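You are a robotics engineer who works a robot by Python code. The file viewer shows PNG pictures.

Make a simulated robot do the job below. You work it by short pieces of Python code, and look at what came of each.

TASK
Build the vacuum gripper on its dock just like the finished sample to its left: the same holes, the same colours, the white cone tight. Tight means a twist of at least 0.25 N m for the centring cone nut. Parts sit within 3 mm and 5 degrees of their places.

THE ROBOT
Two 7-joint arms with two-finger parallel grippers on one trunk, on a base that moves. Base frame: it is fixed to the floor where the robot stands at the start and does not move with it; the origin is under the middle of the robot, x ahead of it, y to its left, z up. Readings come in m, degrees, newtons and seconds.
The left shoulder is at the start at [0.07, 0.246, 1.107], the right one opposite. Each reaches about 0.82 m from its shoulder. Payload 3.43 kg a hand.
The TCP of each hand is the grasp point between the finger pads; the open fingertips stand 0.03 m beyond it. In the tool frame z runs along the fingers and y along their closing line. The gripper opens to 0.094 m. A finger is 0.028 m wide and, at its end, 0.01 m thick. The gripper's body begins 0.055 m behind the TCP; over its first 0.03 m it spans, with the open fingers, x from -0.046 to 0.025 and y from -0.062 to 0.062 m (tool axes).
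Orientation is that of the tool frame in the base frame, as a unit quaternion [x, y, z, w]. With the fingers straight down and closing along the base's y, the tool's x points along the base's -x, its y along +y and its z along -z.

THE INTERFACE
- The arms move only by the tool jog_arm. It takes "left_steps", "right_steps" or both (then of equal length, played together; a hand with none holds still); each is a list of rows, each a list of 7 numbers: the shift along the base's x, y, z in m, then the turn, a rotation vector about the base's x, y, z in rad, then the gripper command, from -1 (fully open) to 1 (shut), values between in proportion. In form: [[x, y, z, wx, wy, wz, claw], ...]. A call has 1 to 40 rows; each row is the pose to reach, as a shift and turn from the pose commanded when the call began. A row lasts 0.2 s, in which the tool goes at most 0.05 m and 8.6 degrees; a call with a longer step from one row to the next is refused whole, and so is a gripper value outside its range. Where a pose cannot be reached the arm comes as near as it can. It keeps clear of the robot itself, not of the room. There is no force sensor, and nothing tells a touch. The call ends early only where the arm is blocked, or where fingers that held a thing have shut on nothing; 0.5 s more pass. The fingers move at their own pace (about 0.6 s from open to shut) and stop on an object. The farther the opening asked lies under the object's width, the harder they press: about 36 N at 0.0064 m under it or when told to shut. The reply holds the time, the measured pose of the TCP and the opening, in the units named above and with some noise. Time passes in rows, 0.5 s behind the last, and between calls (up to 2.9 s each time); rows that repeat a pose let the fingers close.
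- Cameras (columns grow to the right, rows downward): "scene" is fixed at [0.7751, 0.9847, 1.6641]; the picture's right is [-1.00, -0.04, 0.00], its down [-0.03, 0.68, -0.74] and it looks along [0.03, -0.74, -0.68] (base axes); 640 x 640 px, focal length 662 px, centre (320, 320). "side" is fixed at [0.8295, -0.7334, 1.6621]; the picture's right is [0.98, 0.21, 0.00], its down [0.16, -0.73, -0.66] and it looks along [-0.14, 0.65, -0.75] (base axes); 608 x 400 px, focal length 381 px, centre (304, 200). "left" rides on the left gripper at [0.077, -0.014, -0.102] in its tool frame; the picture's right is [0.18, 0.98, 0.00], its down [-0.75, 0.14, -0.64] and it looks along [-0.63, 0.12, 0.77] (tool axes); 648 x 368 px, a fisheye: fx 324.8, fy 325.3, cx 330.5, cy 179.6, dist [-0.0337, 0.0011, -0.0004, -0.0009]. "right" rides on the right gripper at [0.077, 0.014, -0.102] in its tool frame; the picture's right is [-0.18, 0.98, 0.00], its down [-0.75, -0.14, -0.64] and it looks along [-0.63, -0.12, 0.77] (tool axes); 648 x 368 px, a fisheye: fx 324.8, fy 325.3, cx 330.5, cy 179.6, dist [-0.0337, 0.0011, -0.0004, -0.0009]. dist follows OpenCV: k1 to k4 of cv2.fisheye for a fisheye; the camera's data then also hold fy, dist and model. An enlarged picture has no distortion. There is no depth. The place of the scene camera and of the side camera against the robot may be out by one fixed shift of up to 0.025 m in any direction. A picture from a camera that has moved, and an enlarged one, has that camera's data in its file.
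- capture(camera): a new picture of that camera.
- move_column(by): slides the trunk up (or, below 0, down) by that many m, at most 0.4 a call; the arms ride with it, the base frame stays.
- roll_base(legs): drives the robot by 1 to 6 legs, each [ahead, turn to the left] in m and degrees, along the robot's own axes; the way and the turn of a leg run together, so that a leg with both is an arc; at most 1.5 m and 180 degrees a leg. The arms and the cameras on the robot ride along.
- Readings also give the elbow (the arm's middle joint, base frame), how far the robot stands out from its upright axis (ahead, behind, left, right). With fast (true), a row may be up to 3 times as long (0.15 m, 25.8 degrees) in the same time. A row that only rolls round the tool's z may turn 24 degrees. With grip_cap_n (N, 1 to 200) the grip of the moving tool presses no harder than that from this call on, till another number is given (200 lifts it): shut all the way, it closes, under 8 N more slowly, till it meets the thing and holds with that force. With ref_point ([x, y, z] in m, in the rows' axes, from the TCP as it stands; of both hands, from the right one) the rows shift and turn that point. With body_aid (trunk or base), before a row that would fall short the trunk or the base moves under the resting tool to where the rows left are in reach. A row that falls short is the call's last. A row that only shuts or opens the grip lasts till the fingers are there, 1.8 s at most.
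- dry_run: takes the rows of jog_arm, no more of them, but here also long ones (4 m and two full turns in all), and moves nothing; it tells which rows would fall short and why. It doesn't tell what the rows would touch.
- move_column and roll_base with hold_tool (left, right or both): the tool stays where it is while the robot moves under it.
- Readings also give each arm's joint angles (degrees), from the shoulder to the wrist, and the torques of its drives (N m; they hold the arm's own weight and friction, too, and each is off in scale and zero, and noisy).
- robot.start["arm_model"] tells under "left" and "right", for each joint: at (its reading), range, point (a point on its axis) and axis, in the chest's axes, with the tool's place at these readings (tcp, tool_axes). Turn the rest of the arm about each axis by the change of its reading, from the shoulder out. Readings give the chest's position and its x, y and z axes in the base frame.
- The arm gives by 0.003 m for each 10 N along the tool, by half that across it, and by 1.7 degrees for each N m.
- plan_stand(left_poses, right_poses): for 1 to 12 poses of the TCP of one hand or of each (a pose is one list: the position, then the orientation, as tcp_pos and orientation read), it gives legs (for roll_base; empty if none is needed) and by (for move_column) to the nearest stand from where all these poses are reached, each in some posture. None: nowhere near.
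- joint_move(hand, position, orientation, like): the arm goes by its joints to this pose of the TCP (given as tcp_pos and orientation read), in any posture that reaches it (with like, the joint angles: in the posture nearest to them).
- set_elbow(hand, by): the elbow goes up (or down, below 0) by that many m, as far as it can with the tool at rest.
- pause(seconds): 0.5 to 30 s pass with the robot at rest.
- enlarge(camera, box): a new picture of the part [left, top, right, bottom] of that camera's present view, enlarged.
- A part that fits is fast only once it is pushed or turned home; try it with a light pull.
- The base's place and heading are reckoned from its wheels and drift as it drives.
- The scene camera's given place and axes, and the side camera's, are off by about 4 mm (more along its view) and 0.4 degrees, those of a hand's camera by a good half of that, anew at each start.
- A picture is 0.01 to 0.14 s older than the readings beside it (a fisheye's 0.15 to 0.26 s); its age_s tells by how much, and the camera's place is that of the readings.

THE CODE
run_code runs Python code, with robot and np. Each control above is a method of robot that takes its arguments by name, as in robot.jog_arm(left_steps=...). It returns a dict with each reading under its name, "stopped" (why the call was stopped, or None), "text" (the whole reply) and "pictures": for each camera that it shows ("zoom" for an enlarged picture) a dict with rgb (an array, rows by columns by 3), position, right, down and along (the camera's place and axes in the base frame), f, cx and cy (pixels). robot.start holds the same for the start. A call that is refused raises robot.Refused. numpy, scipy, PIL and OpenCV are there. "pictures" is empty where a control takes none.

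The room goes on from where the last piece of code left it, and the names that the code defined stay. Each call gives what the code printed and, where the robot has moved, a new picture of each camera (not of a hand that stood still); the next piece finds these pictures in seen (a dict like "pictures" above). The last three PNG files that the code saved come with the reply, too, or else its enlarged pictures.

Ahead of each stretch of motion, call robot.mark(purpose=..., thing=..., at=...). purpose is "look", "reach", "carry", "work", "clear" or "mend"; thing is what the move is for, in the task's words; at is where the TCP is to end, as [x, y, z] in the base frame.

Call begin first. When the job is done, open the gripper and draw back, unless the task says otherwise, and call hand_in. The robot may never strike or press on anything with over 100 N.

Request:
begin()

```text
The code runs in /workdir/runs/start0.
time_s: 0.0
left_tcp_pos: [0.4619, 0.0789, 1.1671]
left_orientation: [0.0, 1.0, 0.0, 0.001]
left_width: 0.094
left_joint angles: [158.9, 10.8, 40.3, 86.9, 9.4, -100.6, 70.0]
left_joint torques: [11.82, 3.59, 2.8, -7.25, 0.04, 0.05, -0.02]
left_elbow: [0.1948, 0.2816, 1.3668]
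right_tcp_pos: [0.3773, -0.1945, 1.2289]
right_orientation: [0.0, 1.0, 0.0, 0.0]
right_width: 0.094
right_joint angles: [169.6, 38.8, 47.5, 101.9, 9.2, -123.8, 87.6]
right_joint torques: [7.37, -2.6, 6.57, -4.59, 0.02, -0.03, 0.02]
right_elbow: [0.1332, -0.4115, 1.337]
trunk travel left (down, up): [-0.687, 0.153]
robot x, y, heading: [0.0002, -0.002, -0.1]
stands out: [0.519, 0.272, 0.355, 0.491]
chest position: [0.0007, -0.0005, 1.1068]
chest axes: [[1.0, 0.0, -0.0001], [0.0, 1.0, 0.0001], [0.0001, -0.0001, 1.0]]
at 0 s; pictures: scene, right, left, side
```

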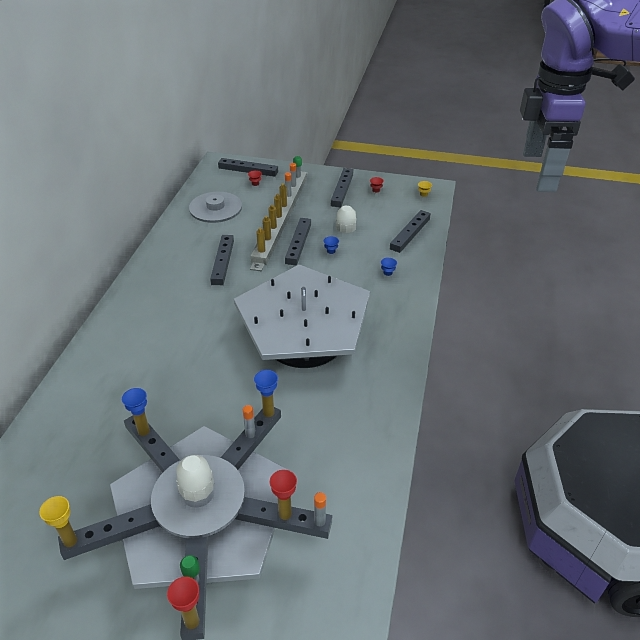

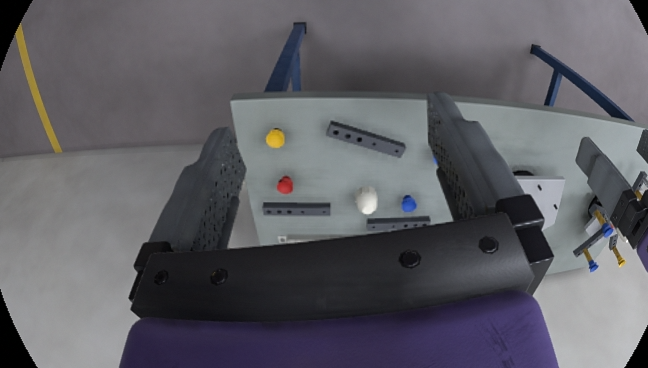

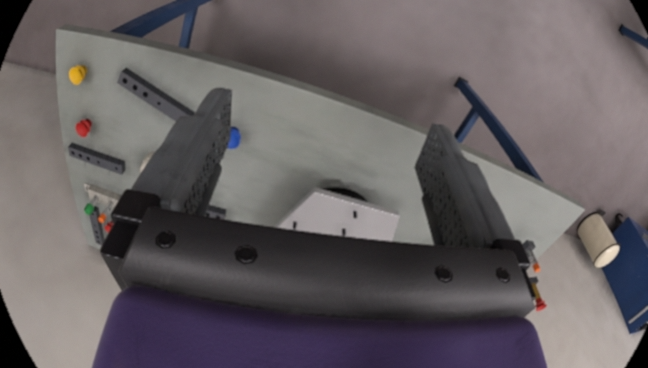

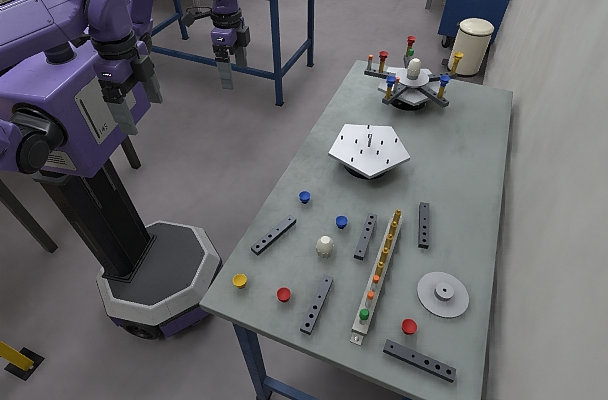

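```python
from PIL import Image
import cv2
print(robot.start.keys())
for k,v in robot.start['pictures'].items():
    print(k,{a:b for a,b in v.items() if a!='rgb'})
print(robot.start['arm_model'])
def zoom(cam,box,name):
    r=robot.enlarge(camera=cam,box=box)
    p=r['pictures']['zoom']
    Image.fromarray(p['rgb']).save(name+'.png')
    print(name,p['rgb'].shape,{a:b for a,b in p.items() if a!='rgb'})
    return p
Z={}
Z['s1']=zoom('scene',[30,350,350,640],'s1')
Z['s2']=zoom('scene',[170,130,460,380],'s2')
Z['d1']=zoom('side',[350,20,480,130],'d1')
```

```text
dict_keys(['stopped', 'text', 'time_s', 'left_tcp_pos', 'left_orientation', 'left_width', 'left_joint angles', 'left_joint torques', 'left_elbow', 'right_tcp_pos', 'right_orientation', 'right_width', 'right_joint angles', 'right_joint torques', 'right_elbow', 'trunk travel left (down, up)', 'robot x, y, heading', 'stands out', 'chest position', 'chest axes', 'pictures', 'arm_model'])
scene {'position': array([0.7751, 0.9847, 1.6641]), 'right': array([-0.999 , -0.0446,  0.    ]), 'down': array([-0.0301,  0.675 , -0.7372]), 'along': array([ 0.0329, -0.7365, -0.6757]), 'f': 662.3, 'cx': 320.0, 'cy': 320.0, 'age_s': 0.117}
right {'position': array([ 0.2993, -0.1794,  1.3312]), 'right': array([ 1.829e-01,  9.831e-01, -6.000e-04]), 'down': array([ 0.7536, -0.1398,  0.6423]), 'along': array([ 0.6314, -0.118 , -0.7664]), 'f': 324.8, 'cx': 330.5, 'cy': 179.6, 'fy': 325.3, 'dist': array([-0.0337,  0.0011, -0.0004, -0.0009]), 'model': 'fisheye', 'age_s': 0.194}
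left {'position': array([0.3869, 0.0659, 1.269 ]), 'right': array([-1.852e-01,  9.826e-01,  4.000e-04]), 'down': array([0.7544, 0.1421, 0.6409]), 'along': array([ 0.6298,  0.119 , -0.7677]), 'f': 324.8, 'cx': 330.5, 'cy': 179.6, 'fy': 325.3, 'dist': array([-0.0337,  0.0011, -0.0004, -0.0009]), 'model': 'fisheye', 'age_s': 0.179}
side {'position': array([ 0.8295, -0.7334,  1.6621]), 'right': array([0.9779, 0.209 , 0.    ]), 'down': array([ 0.1568, -0.7338, -0.661 ]), 'along': array([-0.1382,  0.6464, -0.7504]), 'f': 381.3, 'cx': 304.0, 'cy': 200.0, 'age_s': 0.1}
{'left': {'at': [158.86, 10.83, 40.31, 86.93, 9.36, -100.56, 70.0], 'range': [[-66.0, 170.0], [-23.0, 147.0], [-147.0, 147.0], [2.0, 144.0], [-164.0, 164.0], [-164.0, 164.0], [-172.0, 172.0]], 'point': [[0.0699, 0.1771, 0.0001], [0.0699, 0.2464, 0.0001], [0.1006, 0.2627, 0.0796], [0.1948, 0.2819, 0.2605], [0.2868, 0.2217, 0.2759], [0.4626, 0.0797, 0.2504], [0.4627, 0.0797, 0.1954]], 'axis': [[0.0, -1.0, 0.0001], [-0.9327, 0.0, 0.3606], [-0.3542, -0.188, -0.9161], [0.5517, 0.7489, -0.367], [-0.773, 0.6244, 0.1121], [-0.8139, -0.2963, 0.4997], [-0.0006, 0.0002, 1.0]], 'slides': [False, False, False, False, False, False, False], 'tcp': [0.4628, 0.0796, 0.0604], 'tool_axes': [[-1.0, -0.0004, -0.0006], [-0.0003, 1.0, -0.0002], [0.0006, -0.0002, -1.0]]}, 'right': {'at': [169.6, 38.84, 47.52, 101.9, 9.23, -123.82, 87.63], 'range': [[-66.0, 170.0], [-23.0, 147.0], [-147.0, 147.0], [2.0, 144.0], [-164.0, 164.0], [-164.0, 164.0], [-172.0, 172.0]], 'point': [[0.0699, -0.177, 0.0001], [0.0699, -0.2462, 0.0001], [0.0821, -0.3007, 0.0666], [0.1327, -0.4107, 0.2318], [0.2166, -0.3514, 0.2741], [0.3764, -0.1942, 0.3123], [0.3764, -0.1941, 0.2573]], 'axis': [[0.0, -1.0, 0.0001], [0.9836, 0.0, -0.1804], [0.1405, -0.6271, 0.7662], [-0.649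, 0.526, 0.5496], [0.7026, 0.6914, 0.168], [0.8657, -0.035, -0.4994], [0.0009, 0.0004, -1.0]], 'slides': [False, False, False, False, False, False, False], 'tcp': [0.3766, -0.1941, 0.1223], 'tool_axes': [[-1.0, -0.0007, -0.0009], [-0.0007, 1.0, 0.0004], [0.0009, 0.0004, -1.0]]}}
s1 (640, 640, 3) {'position': array([0.7751, 0.9847, 1.6641]), 'right': array([-0.999 , -0.0446,  0.    ]), 'down': array([-0.0301,  0.675 , -0.7372]), 'along': array([ 0.0329, -0.7365, -0.6757]), 'f': 1324.7, 'cx': 580.0, 'cy': 0.0, 'age_s': 0.117}
s2 (640, 640, 3) {'position': array([0.7751, 0.9847, 1.6641]), 'right': array([-0.999 , -0.0446,  0.    ]), 'down': array([-0.0301,  0.675 , -0.7372]), 'along': array([ 0.0329, -0.7365, -0.6757]), 'f': 1461.7, 'cx': 331.0, 'cy': 463.4, 'age_s': 0.117}
d1 (400, 608, 3) {'position': array([ 0.8295, -0.7334,  1.6621]), 'right': array([0.9779, 0.209 , 0.    ]), 'down': array([ 0.1568, -0.7338, -0.661 ]), 'along': array([-0.1382,  0.6464, -0.7504]), 'f': 1386.4, 'cx': -99.6, 'cy': 654.5, 'age_s': 0.1}
at 0 s; pictures: s1.png, s2.png, d1.png
```

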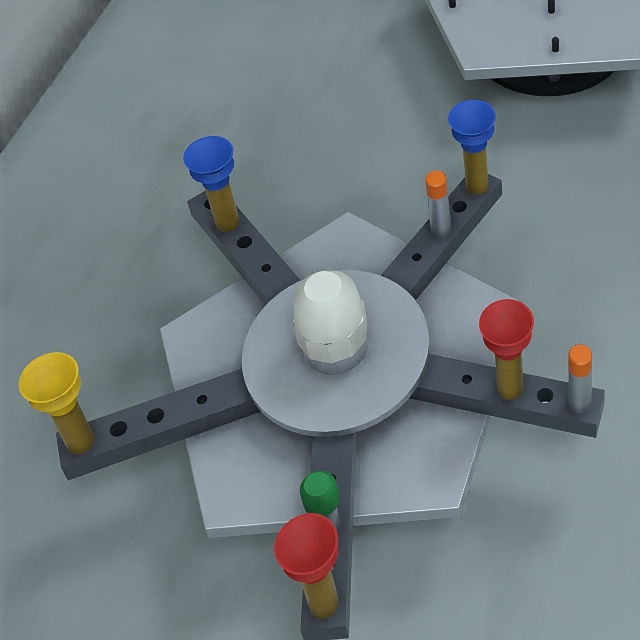

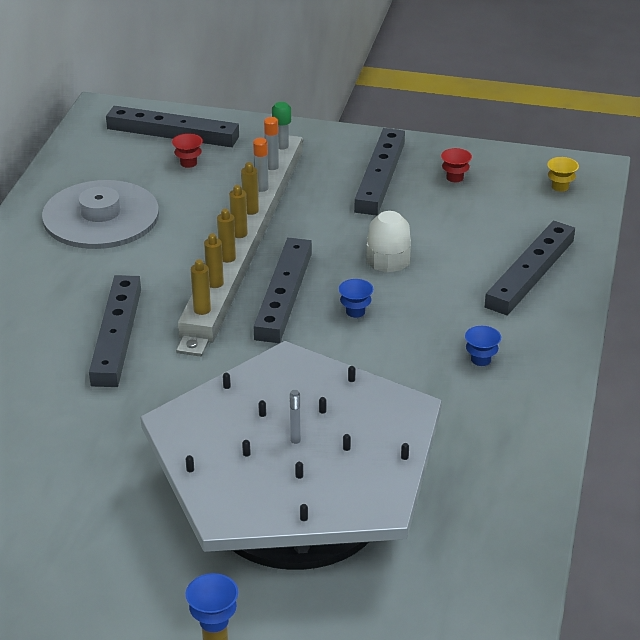

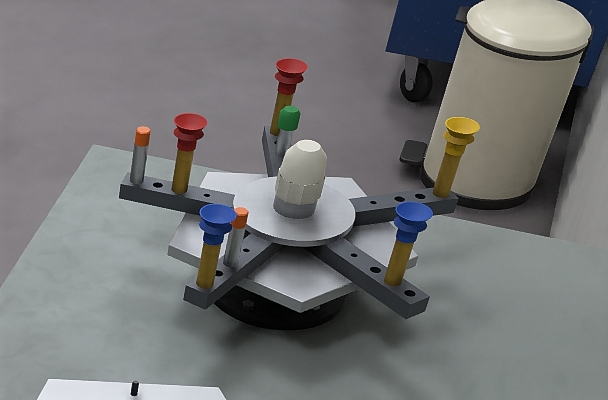

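```python
Z['s3']=zoom('scene',[225,240,385,400],'s3')
Z['d2']=zoom('side',[315,110,425,190],'d2')
Z['d3']=zoom('side',[330,190,480,350],'d3')
```

```text
s3 (640, 640, 3) {'position': array([0.7751, 0.9847, 1.6641]), 'right': array([-0.999 , -0.0446,  0.    ]), 'down': array([-0.0301,  0.675 , -0.7372]), 'along': array([ 0.0329, -0.7365, -0.6757]), 'f': 2649.3, 'cx': 380.0, 'cy': 320.0, 'age_s': 0.117}
d2 (400, 608, 3) {'position': array([ 0.8295, -0.7334,  1.6621]), 'right': array([0.9779, 0.209 , 0.    ]), 'down': array([ 0.1568, -0.7338, -0.661 ]), 'along': array([-0.1382,  0.6464, -0.7504]), 'f': 1906.3, 'cx': -26.0, 'cy': 450.0, 'age_s': 0.1}
d3 (400, 608, 3) {'position': array([ 0.8295, -0.7334,  1.6621]), 'right': array([0.9779, 0.209 , 0.    ]), 'down': array([ 0.1568, -0.7338, -0.661 ]), 'along': array([-0.1382,  0.6464, -0.7504]), 'f': 953.1, 'cx': 51.5, 'cy': 25.0, 'age_s': 0.1}
at 0 s; pictures: s3.png, d2.png, d3.png
```

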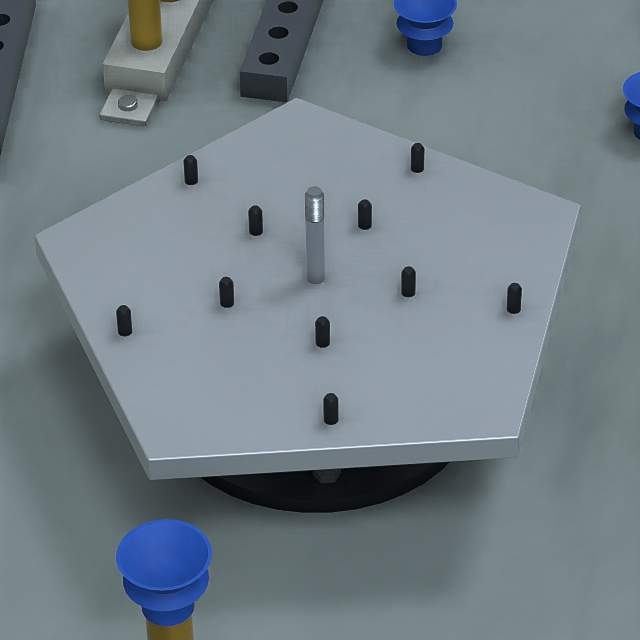

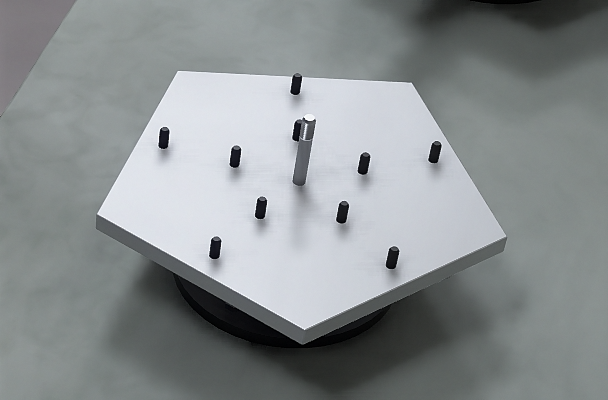

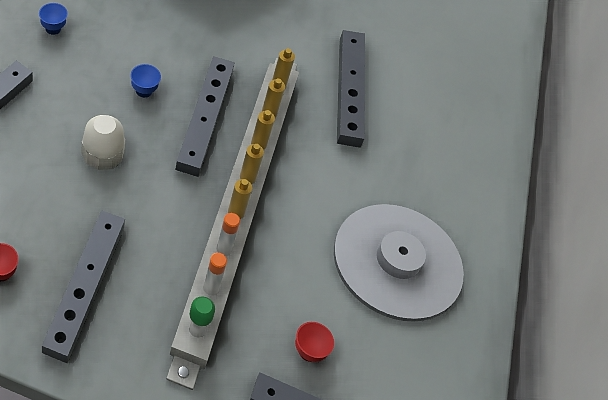

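```python
def zoom(cam,box,name=None,show=True):
    r=robot.enlarge(camera=cam,box=[float(b) for b in box])
    p=r['pictures']['zoom']
    if name:
        Z[name]=p
        if show: Image.fromarray(p['rgb']).save(name+'.png')
    return p
zoom('scene',[135,530,245,640],'s4')
zoom('scene',[140,435,250,545],'s5')
zoom('side',[360,30,465,100],'d4')
```

```text
at 0 s; pictures: s4.png, s5.png, d4.png
```

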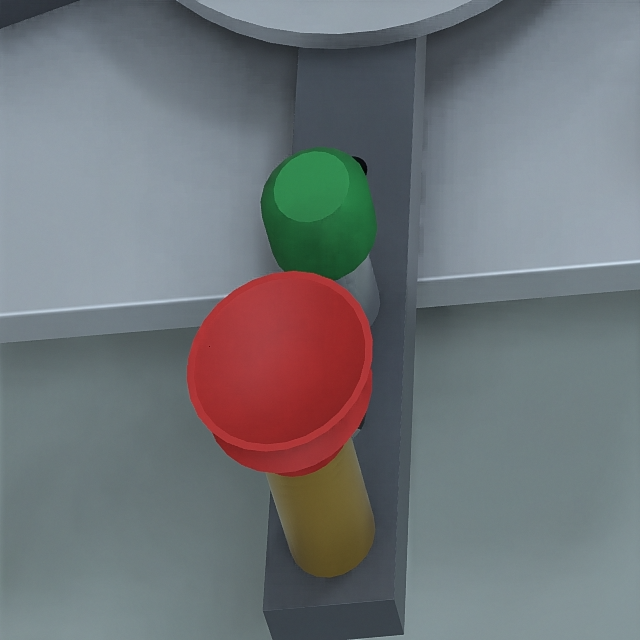

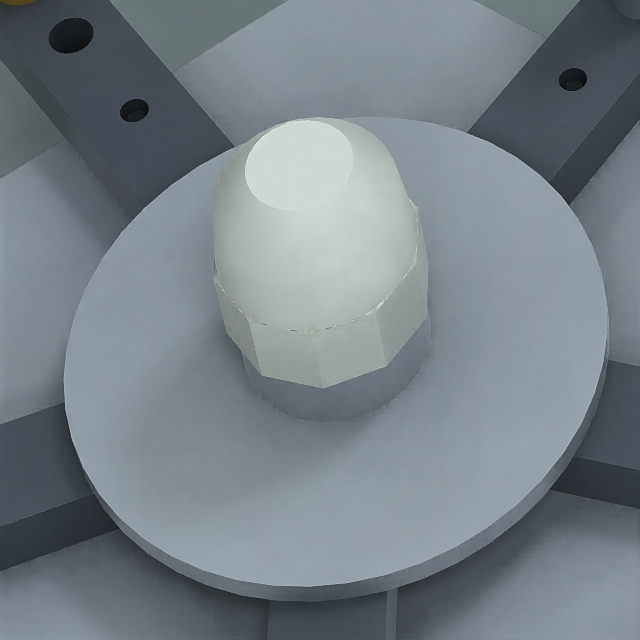

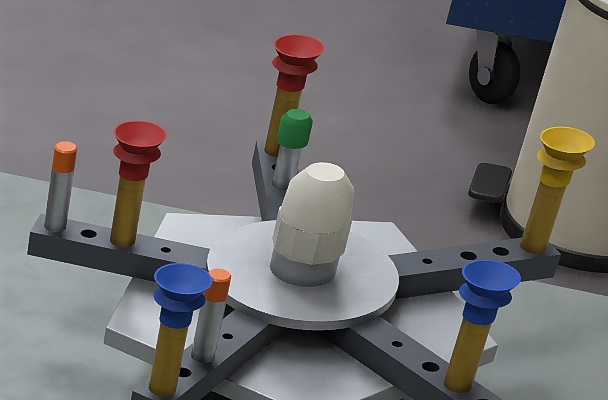

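```python
from scipy.spatial.transform import Rotation as Rot
from scipy.optimize import least_squares
np.set_printoptions(precision=4,suppress=True,linewidth=160)
def camR(p):
    R=np.array([p['right'],p['down'],p['along']],float)
    u,s,vt=np.linalg.svd(R); return u@vt
def ray(p,uv):
    fy=p.get('fy',p['f'])
    x=(uv[0]-p['cx'])/p['f']; y=(uv[1]-p['cy'])/fy
    if p.get('model')=='fisheye':
        td=np.hypot(x,y); k=p['dist']; t=td
        for _ in range(20):
            t=td/(1+k[0]*t**2+k[1]*t**4+k[2]*t**6+k[3]*t**8)
        d=np.array([np.sin(t)*x/max(td,1e-12),np.sin(t)*y/max(td,1e-12),np.cos(t)])
    else:
        d=np.array([x,y,1.]); d/=np.linalg.norm(d)
    return np.array(p['position'],float),camR(p).T@d
def proj(p,X):
    X=np.asarray(X,float)
    c=(X-p['position'])@camR(p).T
    fy=p.get('fy',p['f'])
    if p.get('model')=='fisheye':
        r=np.hypot(c[...,0],c[...,1]); t=np.arctan2(r,c[...,2]); k=p['dist']
        td=t*(1+k[0]*t**2+k[1]*t**4+k[2]*t**6+k[3]*t**8)
        x=c[...,0]/np.maximum(r,1e-12)*td; y=c[...,1]/np.maximum(r,1e-12)*td
    else:
        x=c[...,0]/c[...,2]; y=c[...,1]/c[...,2]
    return np.stack([p['cx']+p['f']*x,p['cy']+fy*y],-1)
def tri(*obs):
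    A=np.zeros((3,3));b=np.zeros(3);rs=[ray(p,uv) for p,uv in obs]
    for o,d in rs:
        M=np.eye(3)-np.outer(d,d);A+=M;b+=M@o
    X=np.linalg.solve(A,b)
    return X,[round(float(np.linalg.norm(np.cross(X-o,d)))*1000,2) for o,d in rs]
def onz(p,uv,z):
    o,d=ray(p,uv); return o+d*(z-o[2])/d[2]
s=[(296,98),(580,205),(518,437),(149,460),(36,237),(314.5,191),(190,158),(417.5,146),(255,208),(364.5,202),(226,280),(408,270),(124,308),(514,286),(322,319),(331,396)]
d=[(305,331),(97,214),(178,71),(412,83),(506,237),(309.5,118),(394,250),(216,240),(344,204),(262,200),(365,155),(236.5,148),(436.5,144),(164.5,130),(299.5,123),(297.5,76)]
for a,b in zip(s,d):
    print(tri((Z['s3'],a),(Z['d2'],b)))
S0=robot.start['pictures']
print('table corner',tri((S0['scene'],(455,181)),(S0['side'],(200,303)),))
print('table corner',tri((S0['right'],(231,99)),(S0['left'],(56,29)),))
print('yellow cup',tri((S0['scene'],(424.5,184)),(S0['side'],(239.5,280)),))
print('yellow cup',tri((S0['right'],(275,139)),(S0['left'],(77,75)),))
```

```text
(array([0.8543, 0.0275, 0.9217]), [1.96, 1.96])
(array([0.7262, 0.0977, 0.9219]), [1.34, 1.34])
(array([0.7529, 0.2413, 0.9215]), [0.77, 0.77])
(array([0.8973, 0.2603, 0.9212]), [0.85, 0.85])
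(array([0.9596, 0.1289, 0.921 ]), [1.68, 1.68])
(array([0.838 , 0.1508, 0.9696]), [1.24, 1.24])
(array([0.8963, 0.0889, 0.9346]), [1.83, 1.83])
(array([0.7975, 0.0759, 0.9347]), [1.66, 1.66])
(array([0.8655, 0.1216, 0.9348]), [1.63, 1.63])
(array([0.819 , 0.1152, 0.9347]), [1.56, 1.56])
(array([0.8739, 0.168 , 0.9346]), [1.56, 1.56])
(array([0.7989, 0.1583, 0.9347]), [1.4, 1.4])
(array([0.9143, 0.1871, 0.9346]), [1.35, 1.35])
(array([0.7549, 0.166 , 0.9345]), [1.34, 1.34])
(array([0.833 , 0.1898, 0.9344]), [1.3, 1.3])
(array([0.827 , 0.2347, 0.9345]), [0.99, 0.99])
table corner (array([ 0.5173, -0.394 ,  0.8555]), [2.45, 2.45])
table corner (array([ 0.4972, -0.3911,  0.8379]), [0.66, 0.66])
yellow cup (array([ 0.5952, -0.3327,  0.882 ]), [3.03, 3.03])
yellow cup (array([ 0.5809, -0.3311,  0.856 ]), [0.79, 0.79])
at 0 s; pictures: none, as the robot has not moved
```

```python
for c in ['scene','side']:
    print(c,proj(S0[c],robot.start['left_tcp_pos']),proj(S0[c],robot.start['right_tcp_pos']))
zoom('scene',[495,95,601,201],'sf')
zoom('side',[180,28,281,94.5],'dfl')
zoom('side',[85,72,186,138.5],'dfr')
```

```text
scene [555.7298 162.8038] [579.2931  53.1301]
side [227.6476  68.5698] [133.2368 106.7244]
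at 0 s; pictures: sf.png, dfl.png, dfr.png
```

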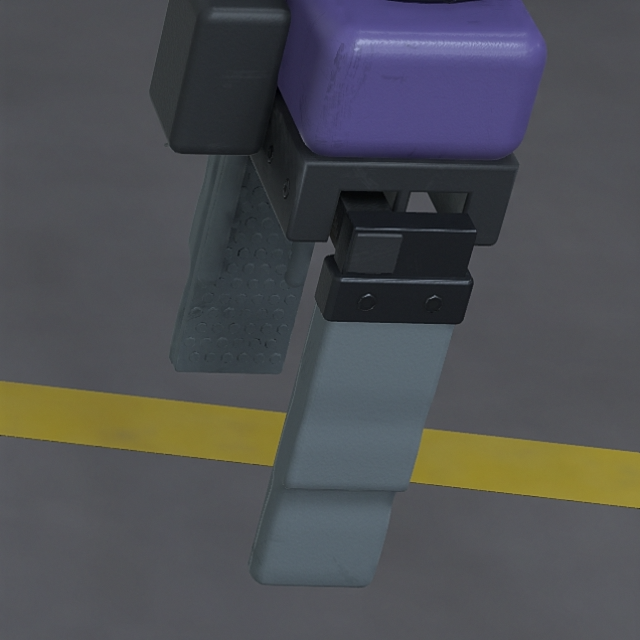

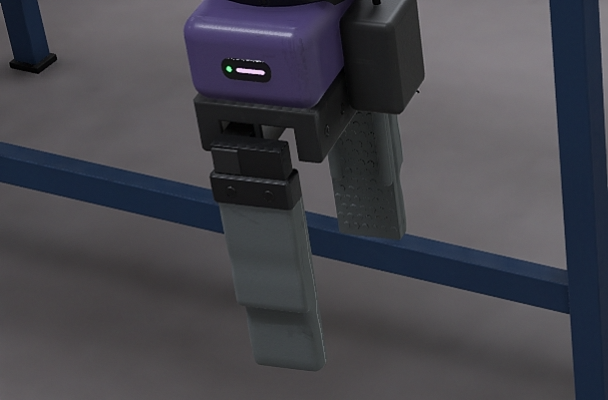

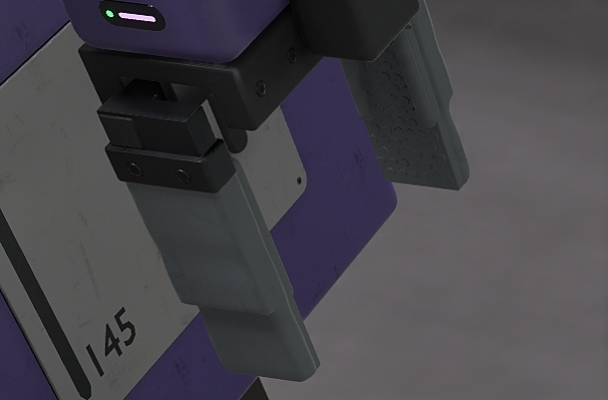

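```python
zoom('right',[225,90,445,215],'r1')
zoom('right',[250,160,440,250],'r2')
zoom('left',[50,40,270,165],'l1')
for k in ['r1','r2','l1']: print({a:b for a,b in Z[k].items() if a!='rgb'},Z[k]['rgb'].shape)
```

```text
{'position': array([ 0.2993, -0.1794,  1.3312]), 'right': array([ 0.1829,  0.9831, -0.0006]), 'down': array([ 0.7536, -0.1398,  0.6423]), 'along': array([ 0.6314, -0.118 , -0.7664]), 'f': 888.2, 'cx': 309.3, 'cy': 405.0, 'age_s': 0.194} (648, 648, 3)
{'position': array([ 0.2993, -0.1794,  1.3312]), 'right': array([ 0.1829,  0.9831, -0.0006]), 'down': array([ 0.7536, -0.1398,  0.6423]), 'along': array([ 0.6314, -0.118 , -0.7664]), 'f': 1050.2, 'cx': 271.1, 'cy': 236.1, 'age_s': 0.194} (648, 648, 3)
{'position': array([0.3869, 0.0659, 1.269 ]), 'right': array([-0.1852,  0.9826,  0.0004]), 'down': array([0.7544, 0.1421, 0.6409]), 'along': array([ 0.6298,  0.119 , -0.7677]), 'f': 540.2, 'cx': 749.9, 'cy': 522.5, 'age_s': 0.179} (648, 648, 3)
at 0 s; pictures: r1.png, r2.png, l1.png
```

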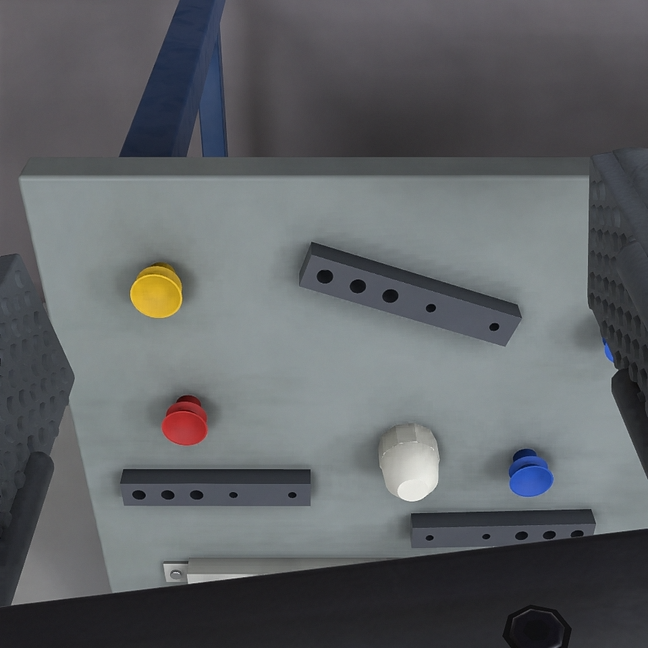

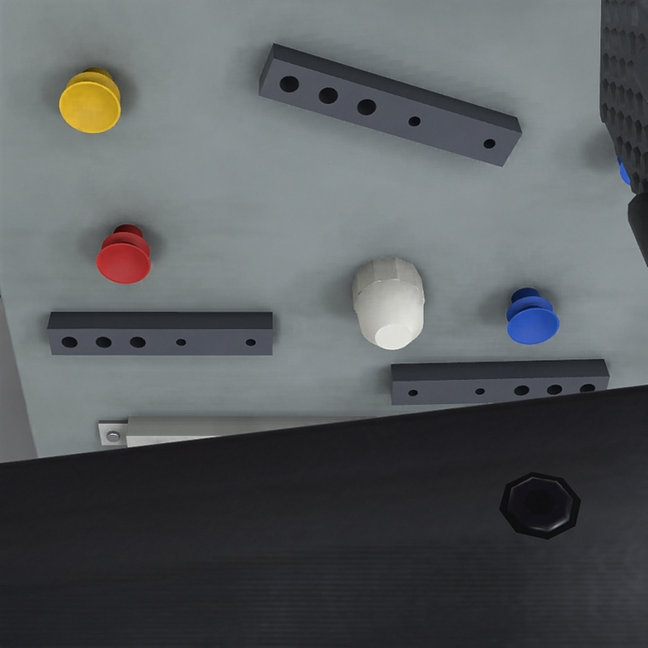

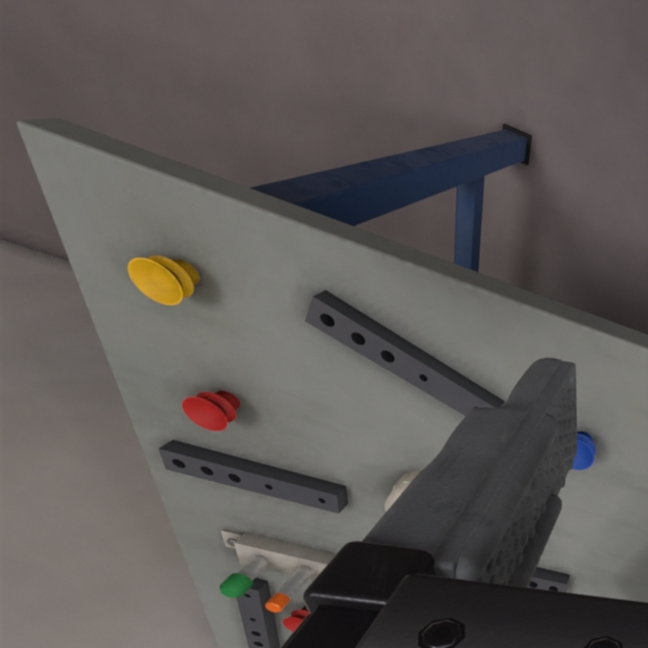

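```python
import time
def blob(img,uv,rad,dark=True):
    # centre of dark ellipse near uv; rad approx radius in px
    g=img.astype(np.float32).mean(2)
    R=int(rad*2.2)+4
    u0,v0=int(round(uv[0])),int(round(uv[1]))
    x0,y0=max(u0-R,0),max(v0-R,0)
    sub=cv2.GaussianBlur(g[y0:v0+R+1,x0:u0+R+1],(0,0),0.7)
    yy,xx=np.mgrid[:sub.shape[0],:sub.shape[1]]
    rr=np.hypot(xx+x0-uv[0],yy+y0-uv[1])
    sm=cv2.GaussianBlur(sub,(0,0),max(rad*0.3,1))
    idx=np.unravel_index(np.argmin(np.where(rr<rad*1.2,sm,1e9)),sm.shape)
    lo=sm[idx]
    r2=np.hypot(xx-idx[1],yy-idx[0])
    hi=np.median(sub[(r2>rad*1.3)&(r2<rad*1.8)])
    m=(sub<lo+(hi-lo)*0.6).astype(np.uint8)
    n,lab=cv2.connectedComponents(m)
    mm=(lab==lab[idx]).astype(np.uint8)
    cs,_=cv2.findContours(mm,cv2.RETR_EXTERNAL,cv2.CHAIN_APPROX_NONE)
    mm=np.zeros_like(mm); cv2.fillPoly(mm,[cv2.convexHull(cs[0])],1)
    M=cv2.moments(mm)
    ev=np.linalg.eigvalsh(np.array([[M['mu20'],M['mu11']],[M['mu11'],M['mu02']]])/M['m00'])
    return np.array([M['m10']/M['m00']+x0+0.5,M['m01']/M['m00']+y0+0.5]),2*np.sqrt(ev)
# rough holes from s2 (inner small hole, outer big hole)
bars_px={'A':[(504,290),(559,230)],'B':[(369,193),(392,134)],'C':[(296,247),(270,319)],'D':[(105,362),(125,284)],'E':[(222,127),(121,113)]}
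for k,v in bars_px.items():
    a,b=[onz(Z['s2'],uv,0.872) for uv in v]; print(k,a,b,np.linalg.norm(a-b))
print(tri((Z['s2'],(105,362)),(Z['d3'],(354,41))),tri((Z['s2'],(125,284)),(Z['d3'],(352,126))))
t=time.time()
def look(cam,X,half,name=None,show=False,P=None):
    P=P or S0[cam]
    u,v=proj(P,X)
    if cam=='side': hw,hh=half,half*400/608
    else: hw=hh=half
    W,H={'scene':(640,640),'side':(608,400)}.get(cam,(648,368))
    u=np.clip(u,hw,W-hw); v=np.clip(v,hh,H-hh)
    return zoom(cam,[u-hw,v-hh,u+hw,v+hh],name,show)
bar0={k:[onz(Z['s2'],uv,0.872) for uv in v] for k,v in bars_px.items()}
for k,(a,b) in bar0.items():
    look('scene',(a+b)/2,53,'bs'+k,k=='A'); look('side',(a+b)/2,50,'bd'+k,k in 'AE')
print(time.time()-t)
```

```text
A [ 0.665 -0.122  0.872] [ 0.6074 -0.2237  0.872 ] 0.11689980906063899
B [ 0.7934 -0.2821  0.872 ] [ 0.772  -0.3995  0.872 ] 0.11937144233659279
C [ 0.8608 -0.1832  0.872 ] [ 0.877  -0.0681  0.872 ] 0.116220171319091
D [ 1.0154 -0.      0.872 ] [ 1.0152 -0.1158  0.872 ] 0.1157783385424107
E [ 0.9541 -0.4061  0.872 ] [ 1.0666 -0.4312  0.872 ] 0.11533236067122085
(array([ 1.0139, -0.0032,  0.8689]), [2.27, 2.27]) (array([ 1.0131, -0.1192,  0.8689]), [2.94, 2.94])
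12.269334316253662
at 0 s; pictures: bsA.png, bdA.png, bdE.png
```

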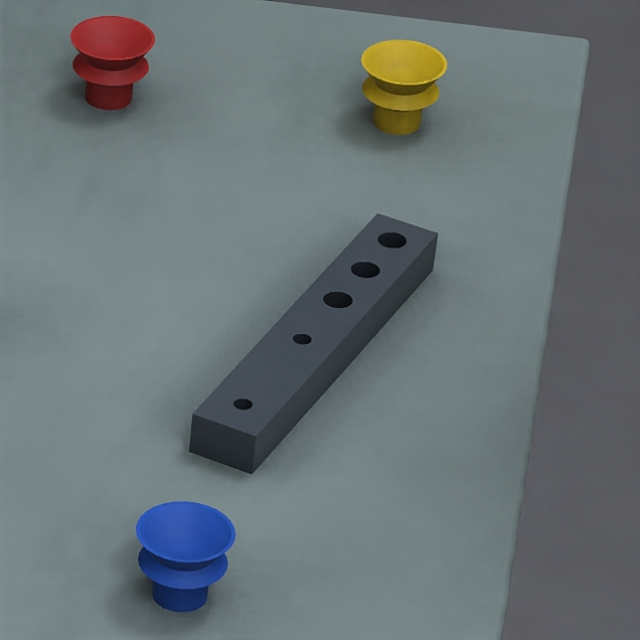

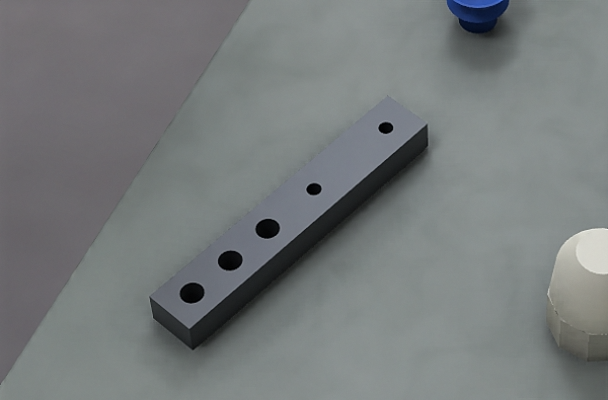

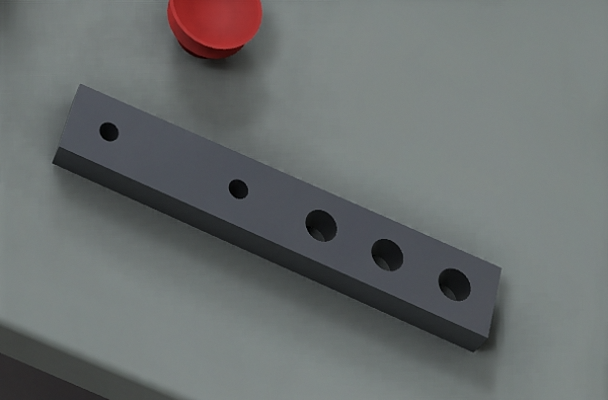

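```python
hs=np.array([0,45,72.5,94.5,116.5])/1000; hr=np.array([3.2,3.2,5.2,5.2,5.2])/1000
OBS=[] # (camkey, pic, feature, uv)
def pxrad(p,X,r):
    return r*p['f']/((np.asarray(X)-p['position'])@camR(p)[2])
seeds={'side':{'A':[(385.5,128),(192,292.5)],'E':[(109,131.5),(454.5,285)]}}
for k,(a,b) in bar0.items():
    ps,pd=Z['bs'+k],Z['bd'+k]
    a=onz(Z['s2'],bars_px[k][0],0.869); b=onz(Z['s2'],bars_px[k][1],0.869)
    for i in range(5):
        X=a+(b-a)*hs[i]/hs[4]
        us,ax=blob(ps['rgb'],proj(ps,X),pxrad(ps,X,hr[i]))
        X=onz(ps,us,0.869)
        if k=='A' and i==0: off=onz(pd,(385.5,128),0.869)-X; print(off)
        if k=='E' and i==0: off=onz(pd,(109,131.5),0.869)-X; print(off)
        ud,ax2=blob(pd['rgb'],proj(pd,X+off),pxrad(pd,X,hr[i]))
        off=onz(pd,ud,0.869)-X
        Xt,e=tri((ps,us),(pd,ud))
        OBS+= [('scene',ps,k+str(i),us),('side',pd,k+str(i),ud)]
        print(k,i,Xt,e,ax/pxrad(ps,X,.001),ax2/pxrad(pd,X,.001))
```

```text
[-0.0042  0.0005  0.    ]
A 0 [ 0.6625 -0.126   0.8694] [1.97, 1.97] [1.9361 3.3657] [2.6524 3.3059]
A 1 [ 0.6404 -0.165   0.8696] [2.08, 2.08] [1.9427 3.3572] [2.6184 3.3568]
A 2 [ 0.6267 -0.1893  0.8698] [2.09, 2.09] [2.9059 5.3397] [4.2326 5.2368]
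A 3 [ 0.6159 -0.2084  0.8698] [2.07, 2.07] [2.9273 5.2567] [4.3066 5.1993]
A 4 [ 0.6051 -0.2274  0.87  ] [2.12, 2.12] [2.9994 5.2296] [4.2873 5.1573]
B 0 [ 0.7905 -0.2851  0.8699] [2.76, 2.76] [1.8881 3.3409] [2.931  3.2897]
B 1 [ 0.7822 -0.3292  0.8702] [2.95, 2.95] [1.7771 3.3327] [3.0365 3.2567]
B 2 [ 0.7771 -0.3566  0.8704] [2.97, 2.97] [2.762  5.2204] [4.8952 5.1508]
B 3 [ 0.7731 -0.378   0.8705] [3.08, 3.08] [2.7777 5.3004] [4.9814 5.1972]
B 4 [ 0.7691 -0.3995  0.8706] [3.13, 3.13] [2.6728 5.3437] [5.0116 5.1823]
C 0 [ 0.858  -0.1872  0.8695] [2.56, 2.56] [1.9652 3.2965] [2.7044 3.3486]
C 1 [ 0.8646 -0.1429  0.8693] [2.48, 2.48] [2.0444 3.2634] [2.6805 3.3578]
C 2 [ 0.8688 -0.1152  0.8691] [2.39, 2.39] [3.0886 5.2944] [4.2129 5.1968]
C 3 [ 0.8721 -0.0935  0.869 ] [2.29, 2.29] [3.1866 5.1755] [4.0718 5.1782]
C 4 [ 0.8753 -0.0718  0.869 ] [2.27, 2.27] [3.1863 5.1817] [3.964  5.2937]
D 0 [ 1.0138 -0.0031  0.8685] [2.31, 2.31] [2.1136 3.3852] [2.4167 3.4553]
D 1 [ 1.0136 -0.048   0.8686] [2.46, 2.46] [1.9956 3.3201] [2.4232 3.4291]
D 2 [ 1.0135 -0.0759  0.8687] [2.58, 2.58] [3.185  5.2915] [3.9837 5.4131]
D 3 [ 1.0134 -0.0979  0.8688] [2.67, 2.67] [3.1459 5.2834] [4.0187 5.3522]
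D 4 [ 1.0133 -0.1198  0.8689] [2.72, 2.72] [3.1069 5.3118] [4.0697 5.4575]
[-0.0076  0.0032  0.    ]
E 0 [ 0.9496 -0.4083  0.8702] [3.68, 3.68] [1.78   3.3147] [3.0651 3.5734]
E 1 [ 0.9933 -0.4184  0.8701] [3.85, 3.85] [1.7839 3.2887] [3.0075 3.6047]
E 2 [ 1.0206 -0.4247  0.87  ] [3.97, 3.97] [2.7736 5.2168] [4.7285 5.8155]
E 3 [ 1.042  -0.4296  0.87  ] [4.04, 4.04] [2.6752 5.3067] [4.6939 5.8598]
E 4 [ 1.0633 -0.4345  0.87  ] [4.1, 4.1] [2.6615 5.4035] [4.7026 5.9584]
at 0 s; pictures: none, as the robot has not moved
```

```python
zoom('side',[0,30,330,350],'body')
zoom('right',[230,0,648,160],'r3')
zoom('left',[380,40,648,300],'l3')
```

```text
at 0 s; pictures: body.png, r3.png, l3.png
```

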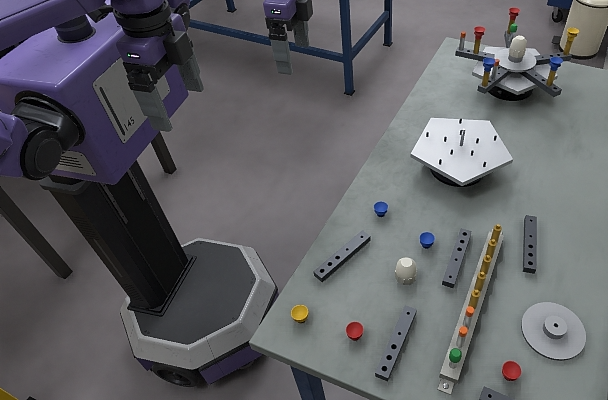

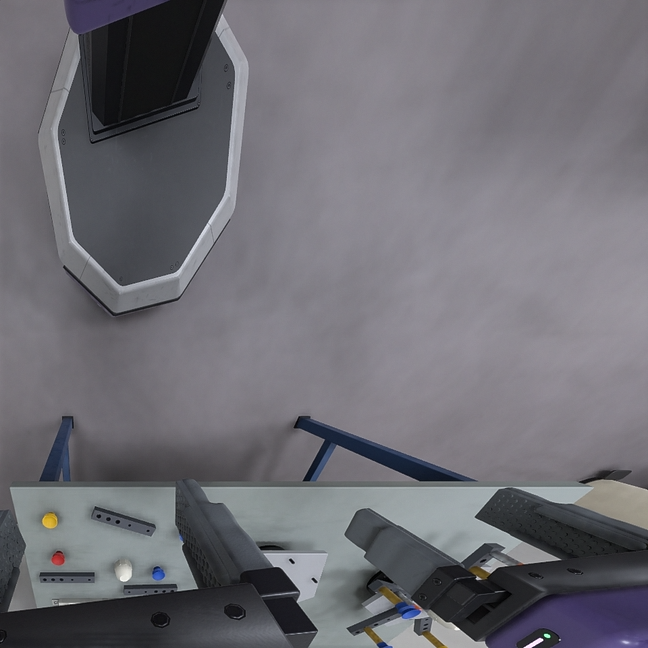

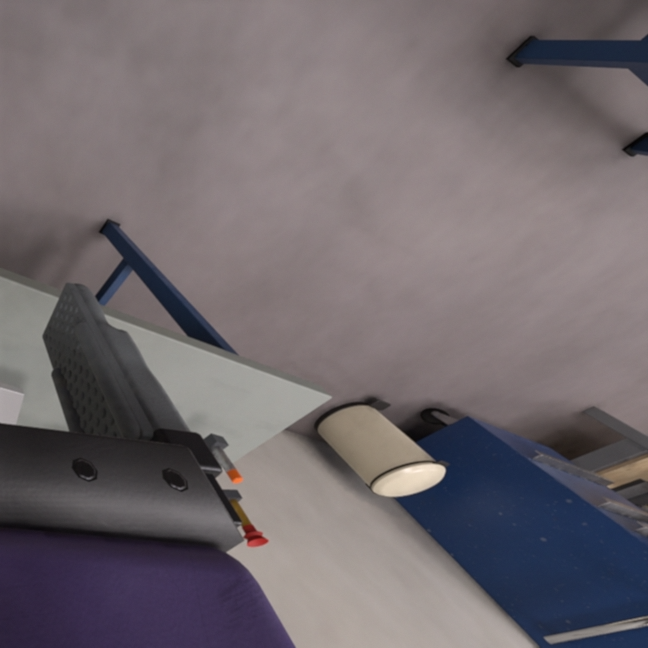

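```python
print('leg R',tri((Z['r3'],(68,421)),(Z['l1'],(518,145))), onz(Z['r3'],(68,421),0))
print('leg L',tri((Z['r3'],(302,422)),(Z['l3'],(109,228))), onz(Z['r3'],(302,422),0))
print('table cornerL',onz(Z['l3'],(331,398),0.837),'R',onz(Z['r1'],(20,177),0.837))
print('base front',[onz(Z['r3'],uv,0.25) for uv in [(114,316),(181,299),(237,208),(248,65),(38,135),(62,266)]])
print('column',[onz(Z['r3'],uv,0.28) for uv in [(94,125),(195,96)]])
seedR={'A':[(489,143.5),(414,121),(366.5,107),(328,95.5),(289,84)],'B':[(250.5,342.5),(181,342.5),(137.5,342.5),(103.5,342.5),(69,342.5)],'C':[(413,393),(480,391),(521.5,390),(554.5,389)]}
seedL={'A':[None,(423,378),(388,356.5),(358,339),(327,320)],'B':[(322,500.5),(269,487),(234,478),(207,470.5),(179,463.5)]}
def feat0(f):
    o=[(p,uv) for c,p,ff,uv in OBS if ff==f and c in('scene','side')]
    return tri(*o)[0]
for cam,pk,sd in [('right0','r2',seedR),('left0','l1',seedL)]:
    for k,v in sd.items():
        for i,uv in enumerate(v):
            if uv is None: continue
            X=feat0(k+str(i))
            u,ax=blob(Z[pk]['rgb'],uv,pxrad(Z[pk],X,hr[i]))
            OBS.append((cam,Z[pk],k+str(i),u)); print(cam,k,i,u,ax)
zoom('scene',[45,480,151,586],'sa'); zoom('scene',[230,465,336,571],'sb'); zoom('scene',[195,365,301,471],'sc'); zoom('scene',[100,380,206,486],'sd',False)
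```

```text
leg R (array([ 0.5787, -0.3594, -0.0179]), [1.04, 1.04]) [ 0.574  -0.3567  0.    ]
leg L (array([0.7796, 0.7262, 0.0003]), [0.03, 0.03]) [0.7797 0.7264 0.    ]
table cornerL [0.722 0.789 0.837] R [ 0.5001 -0.3929  0.837 ]
base front [array([ 0.2613, -0.1109,  0.25  ]), array([0.2608, 0.0912, 0.25  ]), array([0.1159, 0.228 , 0.25  ]), array([-0.0746,  0.22  ,  0.25  ]), array([-0.0775, -0.2424,  0.25  ]), array([ 0.1311, -0.2414,  0.25  ])]
column [array([-0.056 , -0.1144,  0.28  ]), array([-0.0497,  0.104 ,  0.28  ])]
right0 A 0 [489.533  143.9505] [5.0072 5.7609]
right0 A 1 [414.6875 121.2396] [5.0481 6.0536]
right0 A 2 [366.5827 107.0787] [8.2736 9.7709]
right0 A 3 [328.356   95.6479] [8.4584 9.6679]
right0 A 4 [289.4698  84.1604] [8.6417 9.7654]
right0 B 0 [251.  342.5] [3.6389 5.0275]
right0 B 1 [181.0439 342.4474] [3.5788 5.0295]
right0 B 2 [138.0245 342.465 ] [5.6376 8.0597]
right0 B 3 [103.875  342.4028] [5.6434 8.117 ]
right0 B 4 [ 69.7041 342.4048] [5.5816 8.3912]
right0 C 0 [413.16 392.92] [3.1373 5.0309]
right0 C 1 [480.1909 391.6091] [3.5641 4.8873]
right0 C 2 [521.7576 390.5303] [5.4357 7.7304]
right0 C 3 [554.4844 389.9531] [5.2016 7.822 ]
left0 A 1 [423.5    377.9222] [3.053 4.734]
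left0 A 2 [387.8701 356.3346] [5.0831 7.9502]
left0 A 3 [358.1241 338.6278] [5.1505 8.2151]
left0 A 4 [327.4306 320.3056] [5.3328 8.5862]
left0 B 0 [321.7414 500.6034] [2.3451 3.8974]
left0 B 1 [268.6875 486.7812] [2.4332 4.153 ]
left0 B 2 [234.3636 477.9545] [3.9669 7.0517]
left0 B 3 [206.7892 470.6687] [3.728 7.101]
left0 B 4 [178.7118 463.3824] [3.7581 7.1977]
at 0 s; pictures: sa.png, sb.png, sc.png
```

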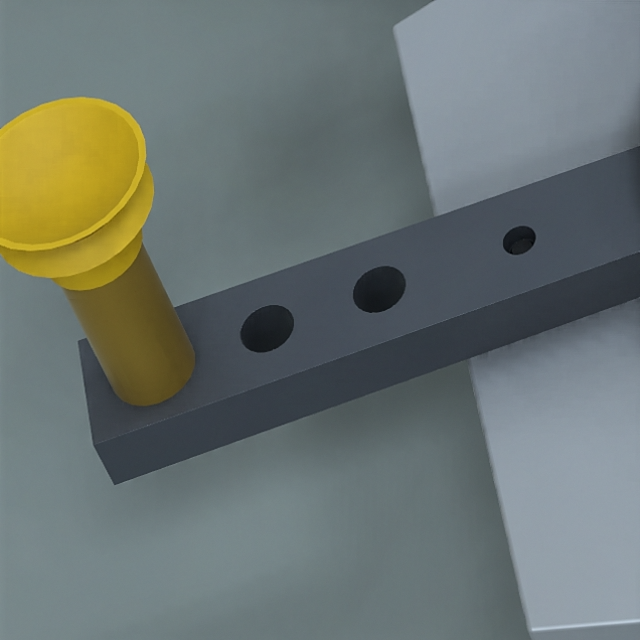

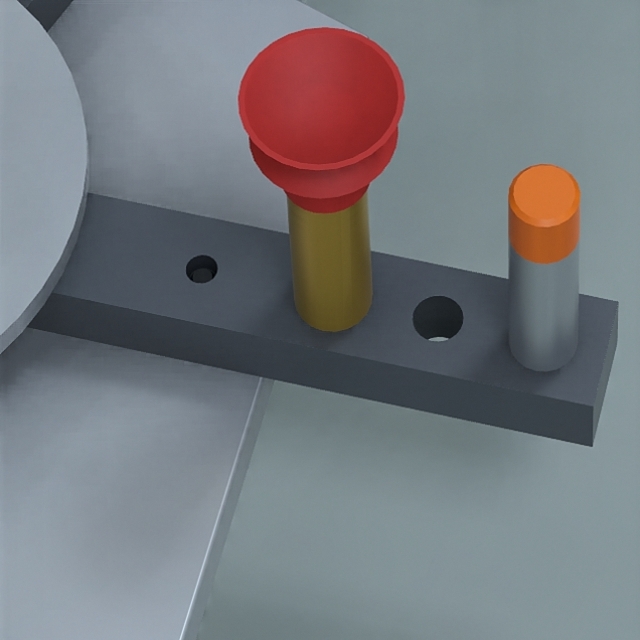

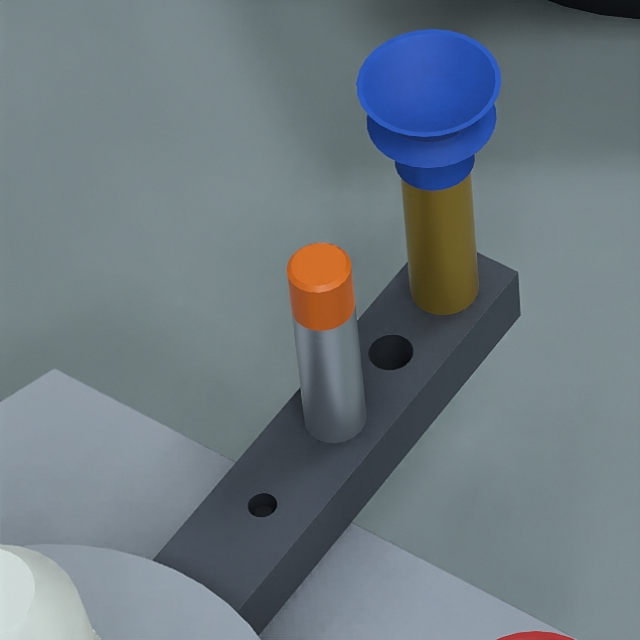

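```python
def addblob(cam,pk,f,uv,rad):
    u,ax=blob(Z[pk]['rgb'],uv,rad); OBS.append((cam,Z[pk],f,u)); print(cam,f,u,ax)
addblob('scene','sa','Sy1',(519,241),16); addblob('scene','sa','Sy2',(379,289),26); addblob('scene','sa','Sy3',(267,328),26)
addblob('scene','sb','Sr1',(202,269),16); OBS.append(('scene',Z['sb'],'Sr3',np.array([438,319.5])))
addblob('scene','sc','Sb1',(262,505),15); addblob('scene','sc','Sb3',(391,352),22)
addblob('scene','s5','Sc1',(134,110),14); addblob('scene','s5','Sc2',(71,35),22)
for f,uv,r in [('Sy1',(427,261),5),('Sy2',(468,256),8),('Sy3',(500,252),8),('Sr1',(165.5,250),5),('Sr3',(88.5,233.5),8),('Sb1',(227.5,336.5),5.5),('Sc1',(397,344),5.5),('Sc2',(430.5,367),9)]:
    addblob('side','d4',f,uv,r)
for i,(a,b) in enumerate(zip(s[:5],d[:5])):
    OBS+=[('scene',Z['s3'],'P%d'%i,np.array(a,float)),('side',Z['d2'],'P%d'%i,np.array(b,float))]
def corr(p,c):
    q=dict(p); R=Rot.from_rotvec(c[3:6]).as_matrix(); C=camR(p)@R.T
    q['position']=p['position']+c[:3]; q['right'],q['down'],q['along']=C
    return q
feats=sorted(set(o[2] for o in OBS)); cams=['scene','side','right0','left0']
F0=np.array([feat0(f) for f in feats])
Lt=np.array(robot.start['left_tcp_pos']); Rt=np.array(robot.start['right_tcp_pos'])
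TIP=[('scene',Z['sf'],Lt+[0,-0.047,-0.03],(228,373)),('side',Z['dfl'],Lt+[0,0.047,-0.03],(368,237)),('side',Z['dfr'],Rt+[0,0.047,-0.03],(416,185)),
     ('scene',Z['sf'],Lt+[0,0.055,-0.03],(312,586)),('side',Z['dfl'],Lt+[0,-0.055,-0.03],(288,368)),('side',Z['dfr'],Rt+[0,-0.055,-0.03],(266,377))]
def res(x):
    sh=x[:3]; C={c:x[3+6*i:9+6*i].copy() for i,c in enumerate(cams)}
    r=[sh/0.02]
    for c in cams:
        k=1 if c in('scene','side') else 0.55
        r+=[C[c][:3]/(0.003*k),C[c][3:]/(np.radians(0.3)*k)]
    for c in('scene','side'): C[c][:3]+=sh
    F=x[27:].reshape(-1,3); Fd=dict(zip(feats,F))
    for c,p,f,uv in OBS: r.append((proj(corr(p,C[c]),Fd[f])-uv)/(1.2 if f[0]=='P' else 0.3))
    for c,p,X,uv in TIP: r.append((proj(corr(p,C[c]),X)-uv)/5)
    for pre in ['ABCDE','S','P']:
        z=np.array([Fd[f][2] for f in feats if f[0] in pre]); r.append((z-z.mean())/0.00005)
    for k in 'ABCDE': r.append([(np.linalg.norm(Fd[k+'4']-Fd[k+'0'])-0.117)/0.0002])
    return np.concatenate(r)
sol=least_squares(res,np.r_[np.zeros(27),F0.ravel()],x_scale=0.001)
x=sol.x; print('cost',sol.cost,len(sol.fun)); print('shift',x[:3])
CC={c:x[3+6*i:9+6*i].copy() for i,c in enumerate(cams)}
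for c in cams: print(c,CC[c][:3]*1000,np.degrees(CC[c][3:]))
for c in('scene','side'): CC[c][:3]+=x[:3]
FD=dict(zip(feats,x[27:].reshape(-1,3)))
for f in feats: print(f,FD[f])
for c,p,X,uv in TIP: print(proj(corr(p,CC[c]),X)-uv)
for k in 'ABCDE': print([round(np.linalg.norm(FD[k+str(i)]-FD[k+'0'])*1000,2) for i in range(5)])
```

```text
scene Sy1 [519.2753 240.4146] [13.752  17.6189]
scene Sy2 [379.288  289.6422] [21.7853 28.2634]
scene Sy3 [267.2045 328.9785] [21.7515 28.8762]
scene Sr1 [201.8415 269.1913] [14.2104 16.4035]
scene Sb1 [262.5087 505.2135] [12.1216 15.1328]
scene Sb3 [390.8466 352.5374] [17.8751 22.8722]
scene Sc1 [134.364  110.5607] [11.4818 15.0846]
scene Sc2 [70.987  35.7459] [17.3827 23.318 ]
side Sy1 [427.2647 261.1275] [2.9546 5.4722]
side Sy2 [468.5244 255.565 ] [4.5296 8.6174]
side Sy3 [500.9583 251.4417] [4.5072 8.4596]
side Sr1 [165.9583 249.9167] [3.0385 4.99  ]
side Sr3 [ 88.6111 233.6282] [4.4969 8.2713]
side Sb1 [227.6667 336.1667] [3.0686 5.567 ]
side Sc1 [397.3333 344.037 ] [3.0264 5.639 ]
side Sc2 [430.8287 366.9615] [5.0124 9.0606]
cost 12.626037483635386 283
shift [-0.0126  0.0031 -0.008 ]
scene [-0.6759  0.7268 -0.159 ] [ 0.1952  0.2172 -0.1753]
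side [ 0.3923 -0.6566 -0.0202] [-0.0563  0.0192  0.2302]
right0 [-2.3885  0.5739  1.4174] [0.0639 0.1296 0.0086]
left0 [-1.4778 -0.8235  0.0463] [-0.0592  0.0959  0.1022]
A0 [ 0.6445 -0.1211  0.8561]
A1 [ 0.6223 -0.1602  0.8561]
A2 [ 0.6085 -0.1846  0.8561]
A3 [ 0.5976 -0.2037  0.8561]
A4 [ 0.5868 -0.2229  0.8561]
B0 [ 0.7732 -0.2806  0.8561]
B1 [ 0.7648 -0.3248  0.8561]
B2 [ 0.7597 -0.3523  0.8561]
B3 [ 0.7557 -0.3739  0.8561]
B4 [ 0.7516 -0.3955  0.8561]
C0 [ 0.8408 -0.1823  0.8561]
C1 [ 0.8475 -0.1379  0.8561]
C2 [ 0.8517 -0.1102  0.8561]
C3 [ 0.8549 -0.0885  0.8561]
C4 [ 0.8582 -0.0667  0.8561]
D0 [0.9969 0.0021 0.8561]
D1 [ 0.9967 -0.0429  0.8561]
D2 [ 0.9967 -0.0709  0.8561]
D3 [ 0.9966 -0.0928  0.8561]
D4 [ 0.9965 -0.1148  0.8561]
E0 [ 0.933  -0.4042  0.8561]
E1 [ 0.9768 -0.4143  0.8561]
E2 [ 1.0041 -0.4206  0.8561]
E3 [ 1.0255 -0.4255  0.8561]
E4 [ 1.047  -0.4304  0.8561]
P0 [0.8371 0.0327 0.9095]
P1 [0.7086 0.1028 0.9095]
P2 [0.7353 0.2465 0.9095]
P3 [0.8801 0.2656 0.9095]
P4 [0.9425 0.1343 0.9095]
Sb1 [0.8907 0.4577 0.9262]
Sb3 [0.8668 0.4138 0.9262]
Sc1 [0.9898 0.4708 0.9262]
Sc2 [1.009  0.4505 0.9262]
Sr1 [0.8477 0.5479 0.9262]
Sr3 [0.7985 0.5572 0.9261]
Sy1 [1.008  0.569  0.9262]
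Sy2 [1.0332 0.5811 0.9262]
Sy3 [1.0531 0.5905 0.9262]
[5.8589 0.1831]
[-2.5156  1.4889]
[3.883 3.712]
[ 3.9361 -4.1815]
[-3.41   -0.6165]
[ 1.5019 -1.5615]
[np.float64(0.0), np.float64(44.99), np.float64(73.02), np.float64(95.02), np.float64(116.97)]
[np.float64(0.0), np.float64(45.05), np.float64(72.99), np.float64(94.96), np.float64(116.96)]
[np.float64(0.0), np.float64(44.98), np.float64(72.96), np.float64(94.94), np.float64(116.98)]
[np.float64(0.0), np.float64(44.99), np.float64(73.01), np.float64(94.96), np.float64(116.93)]
[np.float64(0.0), np.float64(45.0), np.float64(73.03), np.float64(95.0), np.float64(116.97)]
at 0 s; pictures: none, as the robot has not moved
```

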